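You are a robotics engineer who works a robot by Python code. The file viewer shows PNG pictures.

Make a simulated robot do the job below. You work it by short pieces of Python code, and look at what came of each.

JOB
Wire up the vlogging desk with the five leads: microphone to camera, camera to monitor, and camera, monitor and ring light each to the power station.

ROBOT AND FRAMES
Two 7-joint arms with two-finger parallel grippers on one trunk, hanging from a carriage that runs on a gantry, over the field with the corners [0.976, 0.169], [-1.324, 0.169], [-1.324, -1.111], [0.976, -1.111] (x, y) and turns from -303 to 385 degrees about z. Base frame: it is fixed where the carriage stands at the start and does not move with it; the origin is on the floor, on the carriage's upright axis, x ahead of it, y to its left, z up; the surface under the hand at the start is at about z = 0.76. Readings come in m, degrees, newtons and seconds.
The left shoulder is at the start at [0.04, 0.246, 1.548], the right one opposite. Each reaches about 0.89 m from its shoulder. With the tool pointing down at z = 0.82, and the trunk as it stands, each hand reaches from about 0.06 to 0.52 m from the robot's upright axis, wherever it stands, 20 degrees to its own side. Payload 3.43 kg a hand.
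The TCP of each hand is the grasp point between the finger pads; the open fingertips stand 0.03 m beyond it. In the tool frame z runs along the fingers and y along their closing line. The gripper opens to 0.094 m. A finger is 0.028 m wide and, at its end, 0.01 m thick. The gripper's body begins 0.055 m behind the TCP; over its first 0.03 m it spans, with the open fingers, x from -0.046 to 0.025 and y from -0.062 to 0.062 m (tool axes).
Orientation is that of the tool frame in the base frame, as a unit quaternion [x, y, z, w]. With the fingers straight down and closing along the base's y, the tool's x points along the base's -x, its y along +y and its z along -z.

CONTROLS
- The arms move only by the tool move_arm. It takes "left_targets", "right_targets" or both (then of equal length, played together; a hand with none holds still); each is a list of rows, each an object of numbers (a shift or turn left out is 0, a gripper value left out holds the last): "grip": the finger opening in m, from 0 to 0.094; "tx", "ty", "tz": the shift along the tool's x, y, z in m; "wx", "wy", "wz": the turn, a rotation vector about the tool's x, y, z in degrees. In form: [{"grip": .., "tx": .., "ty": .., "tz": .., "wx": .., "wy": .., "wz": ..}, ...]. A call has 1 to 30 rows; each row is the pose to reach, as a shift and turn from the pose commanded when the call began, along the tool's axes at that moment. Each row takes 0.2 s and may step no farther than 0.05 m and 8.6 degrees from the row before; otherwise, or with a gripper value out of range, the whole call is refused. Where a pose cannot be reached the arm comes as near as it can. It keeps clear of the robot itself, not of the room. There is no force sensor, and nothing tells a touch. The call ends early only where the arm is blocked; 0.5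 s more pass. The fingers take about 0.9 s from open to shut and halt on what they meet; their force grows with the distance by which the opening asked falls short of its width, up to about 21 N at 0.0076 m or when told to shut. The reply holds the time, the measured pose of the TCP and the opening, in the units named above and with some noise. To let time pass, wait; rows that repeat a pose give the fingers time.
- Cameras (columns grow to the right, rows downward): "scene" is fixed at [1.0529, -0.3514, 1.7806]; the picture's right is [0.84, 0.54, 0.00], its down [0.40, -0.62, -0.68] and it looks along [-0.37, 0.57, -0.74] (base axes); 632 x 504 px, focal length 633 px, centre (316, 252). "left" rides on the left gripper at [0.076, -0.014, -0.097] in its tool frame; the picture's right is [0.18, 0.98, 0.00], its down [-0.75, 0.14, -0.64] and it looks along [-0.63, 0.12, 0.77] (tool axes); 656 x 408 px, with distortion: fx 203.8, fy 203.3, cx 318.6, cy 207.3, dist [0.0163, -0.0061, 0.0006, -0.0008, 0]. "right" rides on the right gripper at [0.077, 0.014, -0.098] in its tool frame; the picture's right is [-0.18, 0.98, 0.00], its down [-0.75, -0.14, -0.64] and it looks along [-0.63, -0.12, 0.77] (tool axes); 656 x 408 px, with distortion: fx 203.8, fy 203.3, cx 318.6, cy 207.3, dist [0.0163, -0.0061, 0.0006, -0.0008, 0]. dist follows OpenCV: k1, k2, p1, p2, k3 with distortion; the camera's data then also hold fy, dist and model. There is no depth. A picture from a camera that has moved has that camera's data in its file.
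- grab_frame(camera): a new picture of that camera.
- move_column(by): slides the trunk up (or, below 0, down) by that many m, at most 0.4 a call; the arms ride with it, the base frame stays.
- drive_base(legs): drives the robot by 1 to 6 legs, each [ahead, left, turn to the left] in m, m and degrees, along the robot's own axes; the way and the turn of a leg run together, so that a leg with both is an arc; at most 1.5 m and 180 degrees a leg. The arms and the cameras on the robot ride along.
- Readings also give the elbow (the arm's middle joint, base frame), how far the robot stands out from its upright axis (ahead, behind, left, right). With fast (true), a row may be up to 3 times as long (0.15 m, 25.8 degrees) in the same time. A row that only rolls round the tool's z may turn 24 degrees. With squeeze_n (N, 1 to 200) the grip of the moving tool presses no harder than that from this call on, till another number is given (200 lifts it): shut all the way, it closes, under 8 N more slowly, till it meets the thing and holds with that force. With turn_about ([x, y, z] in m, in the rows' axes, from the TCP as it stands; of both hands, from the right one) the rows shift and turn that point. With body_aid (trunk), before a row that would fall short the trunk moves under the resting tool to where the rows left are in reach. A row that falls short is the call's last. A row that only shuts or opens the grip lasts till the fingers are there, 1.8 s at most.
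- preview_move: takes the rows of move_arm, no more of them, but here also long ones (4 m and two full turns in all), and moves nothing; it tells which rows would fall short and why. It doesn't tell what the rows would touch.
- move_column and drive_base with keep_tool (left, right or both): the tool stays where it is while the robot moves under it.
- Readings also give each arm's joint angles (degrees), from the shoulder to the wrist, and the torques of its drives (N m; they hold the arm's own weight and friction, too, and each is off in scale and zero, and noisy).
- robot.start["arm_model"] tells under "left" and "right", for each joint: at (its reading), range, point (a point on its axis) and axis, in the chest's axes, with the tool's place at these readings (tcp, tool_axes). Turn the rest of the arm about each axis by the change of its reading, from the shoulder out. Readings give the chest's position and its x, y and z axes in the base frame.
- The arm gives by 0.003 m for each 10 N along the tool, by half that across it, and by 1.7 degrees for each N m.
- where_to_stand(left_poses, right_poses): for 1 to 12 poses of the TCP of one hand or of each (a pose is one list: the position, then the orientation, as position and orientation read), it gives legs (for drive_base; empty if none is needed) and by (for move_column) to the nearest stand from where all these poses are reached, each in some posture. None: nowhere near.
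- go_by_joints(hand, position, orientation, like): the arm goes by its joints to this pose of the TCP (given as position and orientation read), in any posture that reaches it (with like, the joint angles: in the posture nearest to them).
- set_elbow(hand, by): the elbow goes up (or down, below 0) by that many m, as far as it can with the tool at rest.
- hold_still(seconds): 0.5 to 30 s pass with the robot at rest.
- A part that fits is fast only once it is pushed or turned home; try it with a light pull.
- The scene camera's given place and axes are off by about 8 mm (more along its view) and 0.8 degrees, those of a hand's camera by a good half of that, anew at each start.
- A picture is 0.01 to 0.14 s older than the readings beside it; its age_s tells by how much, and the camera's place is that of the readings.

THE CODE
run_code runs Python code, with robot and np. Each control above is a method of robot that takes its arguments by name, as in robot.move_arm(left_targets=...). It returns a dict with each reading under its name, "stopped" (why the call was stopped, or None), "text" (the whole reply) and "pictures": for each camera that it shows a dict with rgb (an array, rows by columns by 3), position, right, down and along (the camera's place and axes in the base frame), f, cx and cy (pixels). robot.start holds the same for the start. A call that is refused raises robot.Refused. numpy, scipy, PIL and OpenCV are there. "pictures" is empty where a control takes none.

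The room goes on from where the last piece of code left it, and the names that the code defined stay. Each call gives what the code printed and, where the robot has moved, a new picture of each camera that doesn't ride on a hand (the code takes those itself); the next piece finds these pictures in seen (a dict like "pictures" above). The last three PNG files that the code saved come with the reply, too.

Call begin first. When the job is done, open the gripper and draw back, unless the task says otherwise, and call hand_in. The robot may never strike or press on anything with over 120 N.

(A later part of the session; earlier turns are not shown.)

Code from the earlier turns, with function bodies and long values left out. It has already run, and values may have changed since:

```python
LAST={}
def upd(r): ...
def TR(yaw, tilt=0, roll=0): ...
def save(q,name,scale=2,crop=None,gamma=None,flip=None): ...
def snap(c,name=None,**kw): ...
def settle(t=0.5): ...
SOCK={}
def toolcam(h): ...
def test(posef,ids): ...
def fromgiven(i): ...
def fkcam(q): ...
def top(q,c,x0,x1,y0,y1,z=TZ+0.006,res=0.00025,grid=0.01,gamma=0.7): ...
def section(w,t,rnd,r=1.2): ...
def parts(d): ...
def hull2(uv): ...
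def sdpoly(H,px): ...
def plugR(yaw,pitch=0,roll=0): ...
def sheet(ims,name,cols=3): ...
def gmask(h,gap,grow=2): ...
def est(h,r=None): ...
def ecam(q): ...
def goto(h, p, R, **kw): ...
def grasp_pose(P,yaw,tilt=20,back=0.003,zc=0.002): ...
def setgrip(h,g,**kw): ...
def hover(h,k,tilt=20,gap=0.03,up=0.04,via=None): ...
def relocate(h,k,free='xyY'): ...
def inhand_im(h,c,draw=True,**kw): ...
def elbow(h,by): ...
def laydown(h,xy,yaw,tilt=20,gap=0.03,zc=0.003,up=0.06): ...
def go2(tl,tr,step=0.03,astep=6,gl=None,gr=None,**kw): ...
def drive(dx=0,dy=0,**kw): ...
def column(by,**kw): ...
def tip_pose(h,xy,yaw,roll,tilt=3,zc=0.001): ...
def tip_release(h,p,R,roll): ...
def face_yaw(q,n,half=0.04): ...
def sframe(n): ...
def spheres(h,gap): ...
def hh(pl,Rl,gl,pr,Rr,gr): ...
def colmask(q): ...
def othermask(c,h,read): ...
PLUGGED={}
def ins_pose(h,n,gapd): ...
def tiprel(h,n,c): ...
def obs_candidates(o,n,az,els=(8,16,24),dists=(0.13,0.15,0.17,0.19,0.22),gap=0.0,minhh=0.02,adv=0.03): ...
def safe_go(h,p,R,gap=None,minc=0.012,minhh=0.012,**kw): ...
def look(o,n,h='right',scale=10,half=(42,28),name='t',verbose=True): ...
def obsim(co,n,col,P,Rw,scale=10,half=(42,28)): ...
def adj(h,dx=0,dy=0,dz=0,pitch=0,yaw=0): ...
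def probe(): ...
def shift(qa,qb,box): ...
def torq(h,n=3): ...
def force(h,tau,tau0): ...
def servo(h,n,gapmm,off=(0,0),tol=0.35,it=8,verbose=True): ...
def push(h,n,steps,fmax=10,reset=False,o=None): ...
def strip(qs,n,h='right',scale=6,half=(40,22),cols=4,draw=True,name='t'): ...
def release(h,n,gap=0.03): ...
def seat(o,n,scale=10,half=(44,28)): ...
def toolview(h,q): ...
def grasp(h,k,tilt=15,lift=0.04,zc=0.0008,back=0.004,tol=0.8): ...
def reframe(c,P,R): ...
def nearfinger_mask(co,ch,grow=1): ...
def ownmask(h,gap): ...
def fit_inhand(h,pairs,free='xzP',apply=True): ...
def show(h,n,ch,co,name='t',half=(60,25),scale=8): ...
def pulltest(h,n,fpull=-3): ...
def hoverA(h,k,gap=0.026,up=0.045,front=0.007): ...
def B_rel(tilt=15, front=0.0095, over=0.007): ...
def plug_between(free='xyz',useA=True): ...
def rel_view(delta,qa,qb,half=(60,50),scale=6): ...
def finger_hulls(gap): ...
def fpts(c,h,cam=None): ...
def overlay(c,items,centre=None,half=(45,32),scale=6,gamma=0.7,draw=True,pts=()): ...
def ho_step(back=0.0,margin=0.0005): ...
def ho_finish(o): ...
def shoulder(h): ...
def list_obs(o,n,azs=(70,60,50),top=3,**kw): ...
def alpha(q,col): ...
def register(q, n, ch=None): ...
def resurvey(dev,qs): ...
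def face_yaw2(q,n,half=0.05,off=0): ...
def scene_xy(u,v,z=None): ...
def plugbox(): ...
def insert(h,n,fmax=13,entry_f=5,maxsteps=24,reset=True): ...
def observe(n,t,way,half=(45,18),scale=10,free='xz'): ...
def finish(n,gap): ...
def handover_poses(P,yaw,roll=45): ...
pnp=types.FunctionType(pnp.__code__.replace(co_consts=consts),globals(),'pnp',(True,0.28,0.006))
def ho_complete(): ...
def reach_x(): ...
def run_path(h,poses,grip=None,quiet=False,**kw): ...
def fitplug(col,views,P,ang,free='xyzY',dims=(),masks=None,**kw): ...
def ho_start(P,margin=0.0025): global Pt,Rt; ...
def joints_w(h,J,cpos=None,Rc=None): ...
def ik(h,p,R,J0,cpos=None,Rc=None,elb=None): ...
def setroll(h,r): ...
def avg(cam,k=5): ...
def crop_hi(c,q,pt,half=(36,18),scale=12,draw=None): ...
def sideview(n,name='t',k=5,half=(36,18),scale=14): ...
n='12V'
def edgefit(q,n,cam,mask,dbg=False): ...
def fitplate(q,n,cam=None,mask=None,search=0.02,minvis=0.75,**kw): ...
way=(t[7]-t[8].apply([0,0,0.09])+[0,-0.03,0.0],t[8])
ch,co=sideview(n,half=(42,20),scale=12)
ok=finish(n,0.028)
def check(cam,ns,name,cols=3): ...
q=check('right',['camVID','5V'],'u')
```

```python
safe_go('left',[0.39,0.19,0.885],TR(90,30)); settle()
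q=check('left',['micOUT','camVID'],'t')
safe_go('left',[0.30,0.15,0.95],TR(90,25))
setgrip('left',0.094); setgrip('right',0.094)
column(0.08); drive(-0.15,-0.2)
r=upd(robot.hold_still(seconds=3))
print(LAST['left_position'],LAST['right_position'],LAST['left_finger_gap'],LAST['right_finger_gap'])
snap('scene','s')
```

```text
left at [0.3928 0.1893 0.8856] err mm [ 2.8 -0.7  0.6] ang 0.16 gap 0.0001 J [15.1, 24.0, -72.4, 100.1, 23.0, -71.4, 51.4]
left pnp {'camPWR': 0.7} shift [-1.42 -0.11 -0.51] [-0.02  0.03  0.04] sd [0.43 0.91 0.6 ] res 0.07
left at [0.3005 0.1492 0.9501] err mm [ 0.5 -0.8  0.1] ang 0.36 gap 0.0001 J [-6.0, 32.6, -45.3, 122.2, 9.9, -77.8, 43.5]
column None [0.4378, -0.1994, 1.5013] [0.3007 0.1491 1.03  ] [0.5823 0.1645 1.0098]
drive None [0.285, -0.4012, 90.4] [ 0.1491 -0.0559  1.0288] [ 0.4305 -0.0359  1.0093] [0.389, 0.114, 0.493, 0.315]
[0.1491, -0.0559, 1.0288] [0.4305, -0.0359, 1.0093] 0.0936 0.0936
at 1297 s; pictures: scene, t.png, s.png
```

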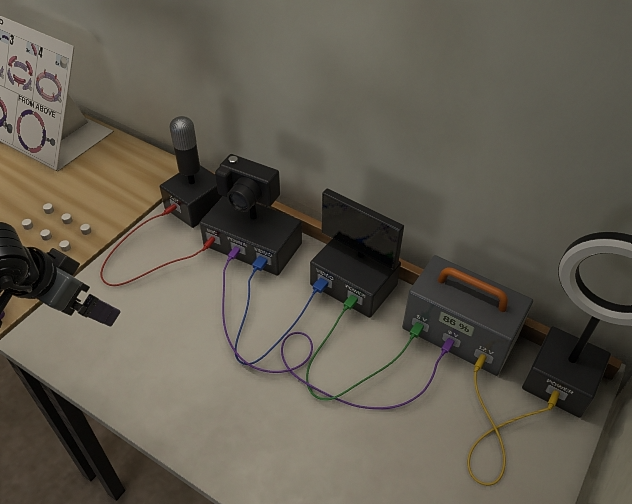

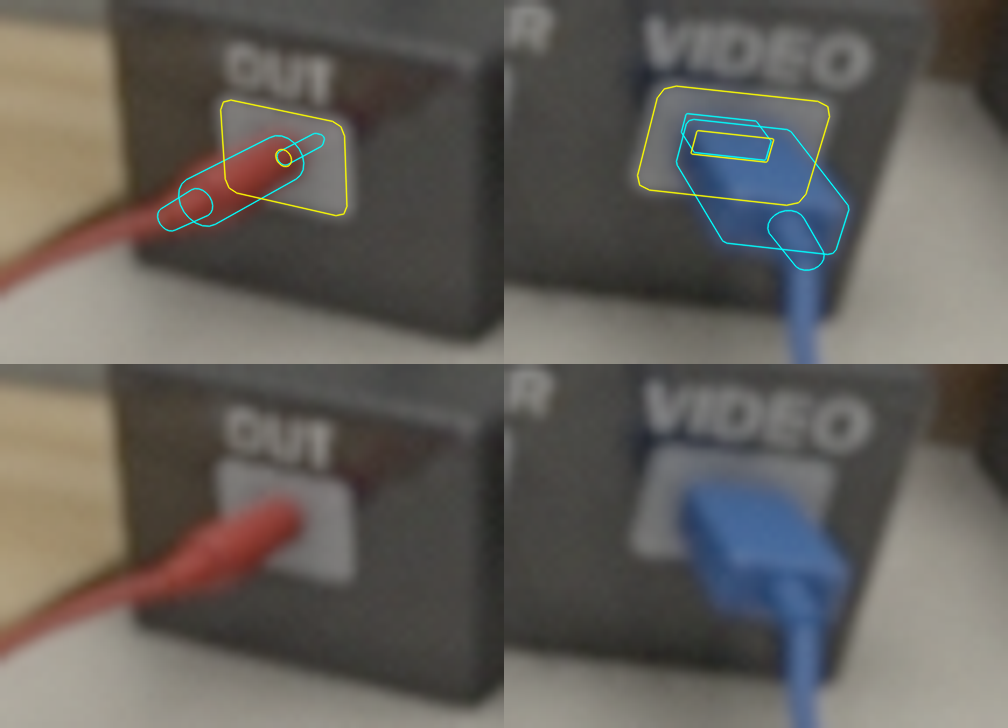

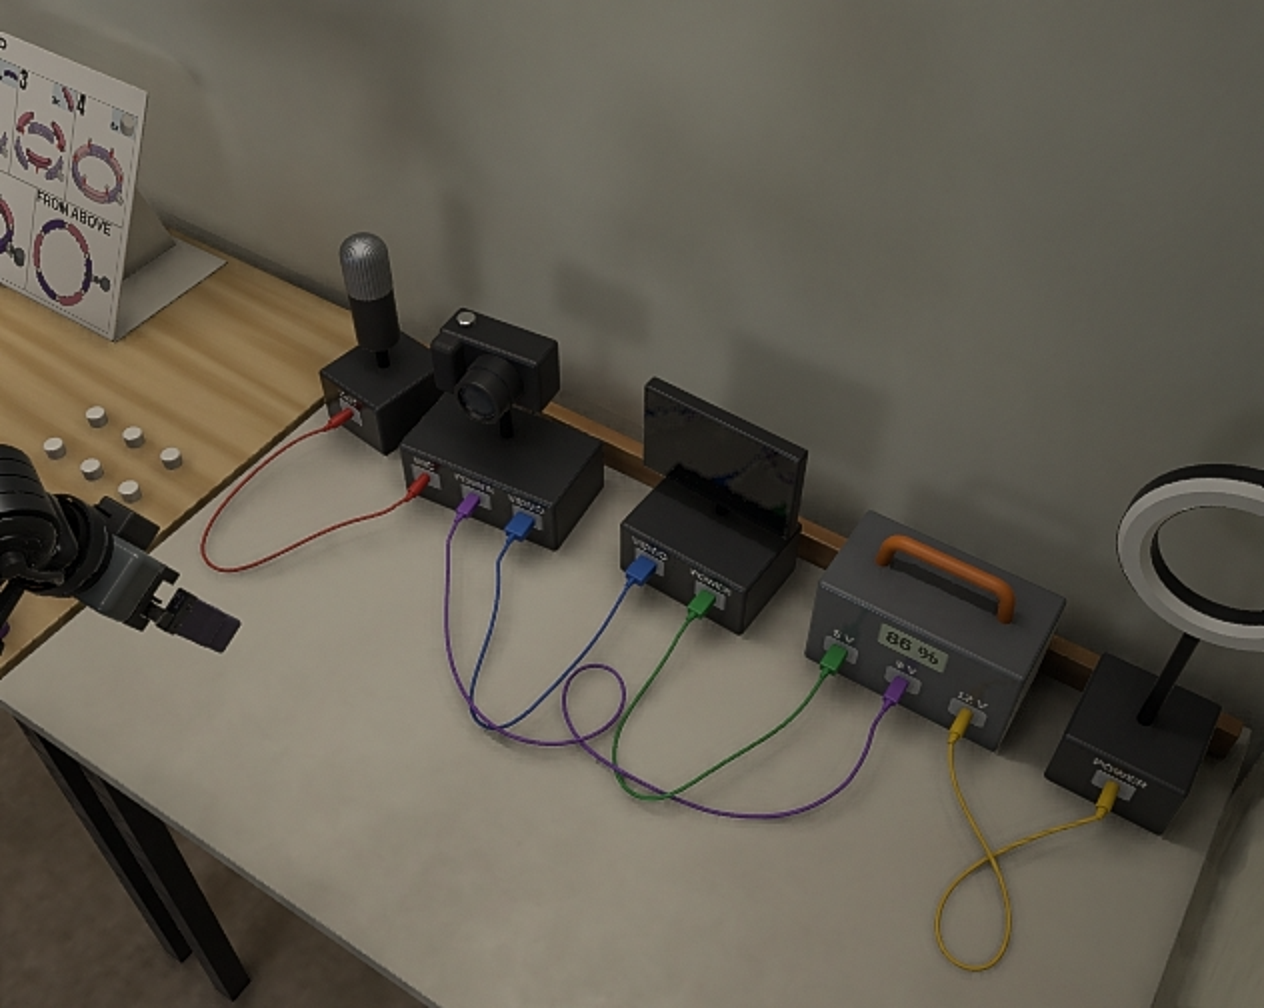

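Request:
hand_in()

```text
Handed in.
```

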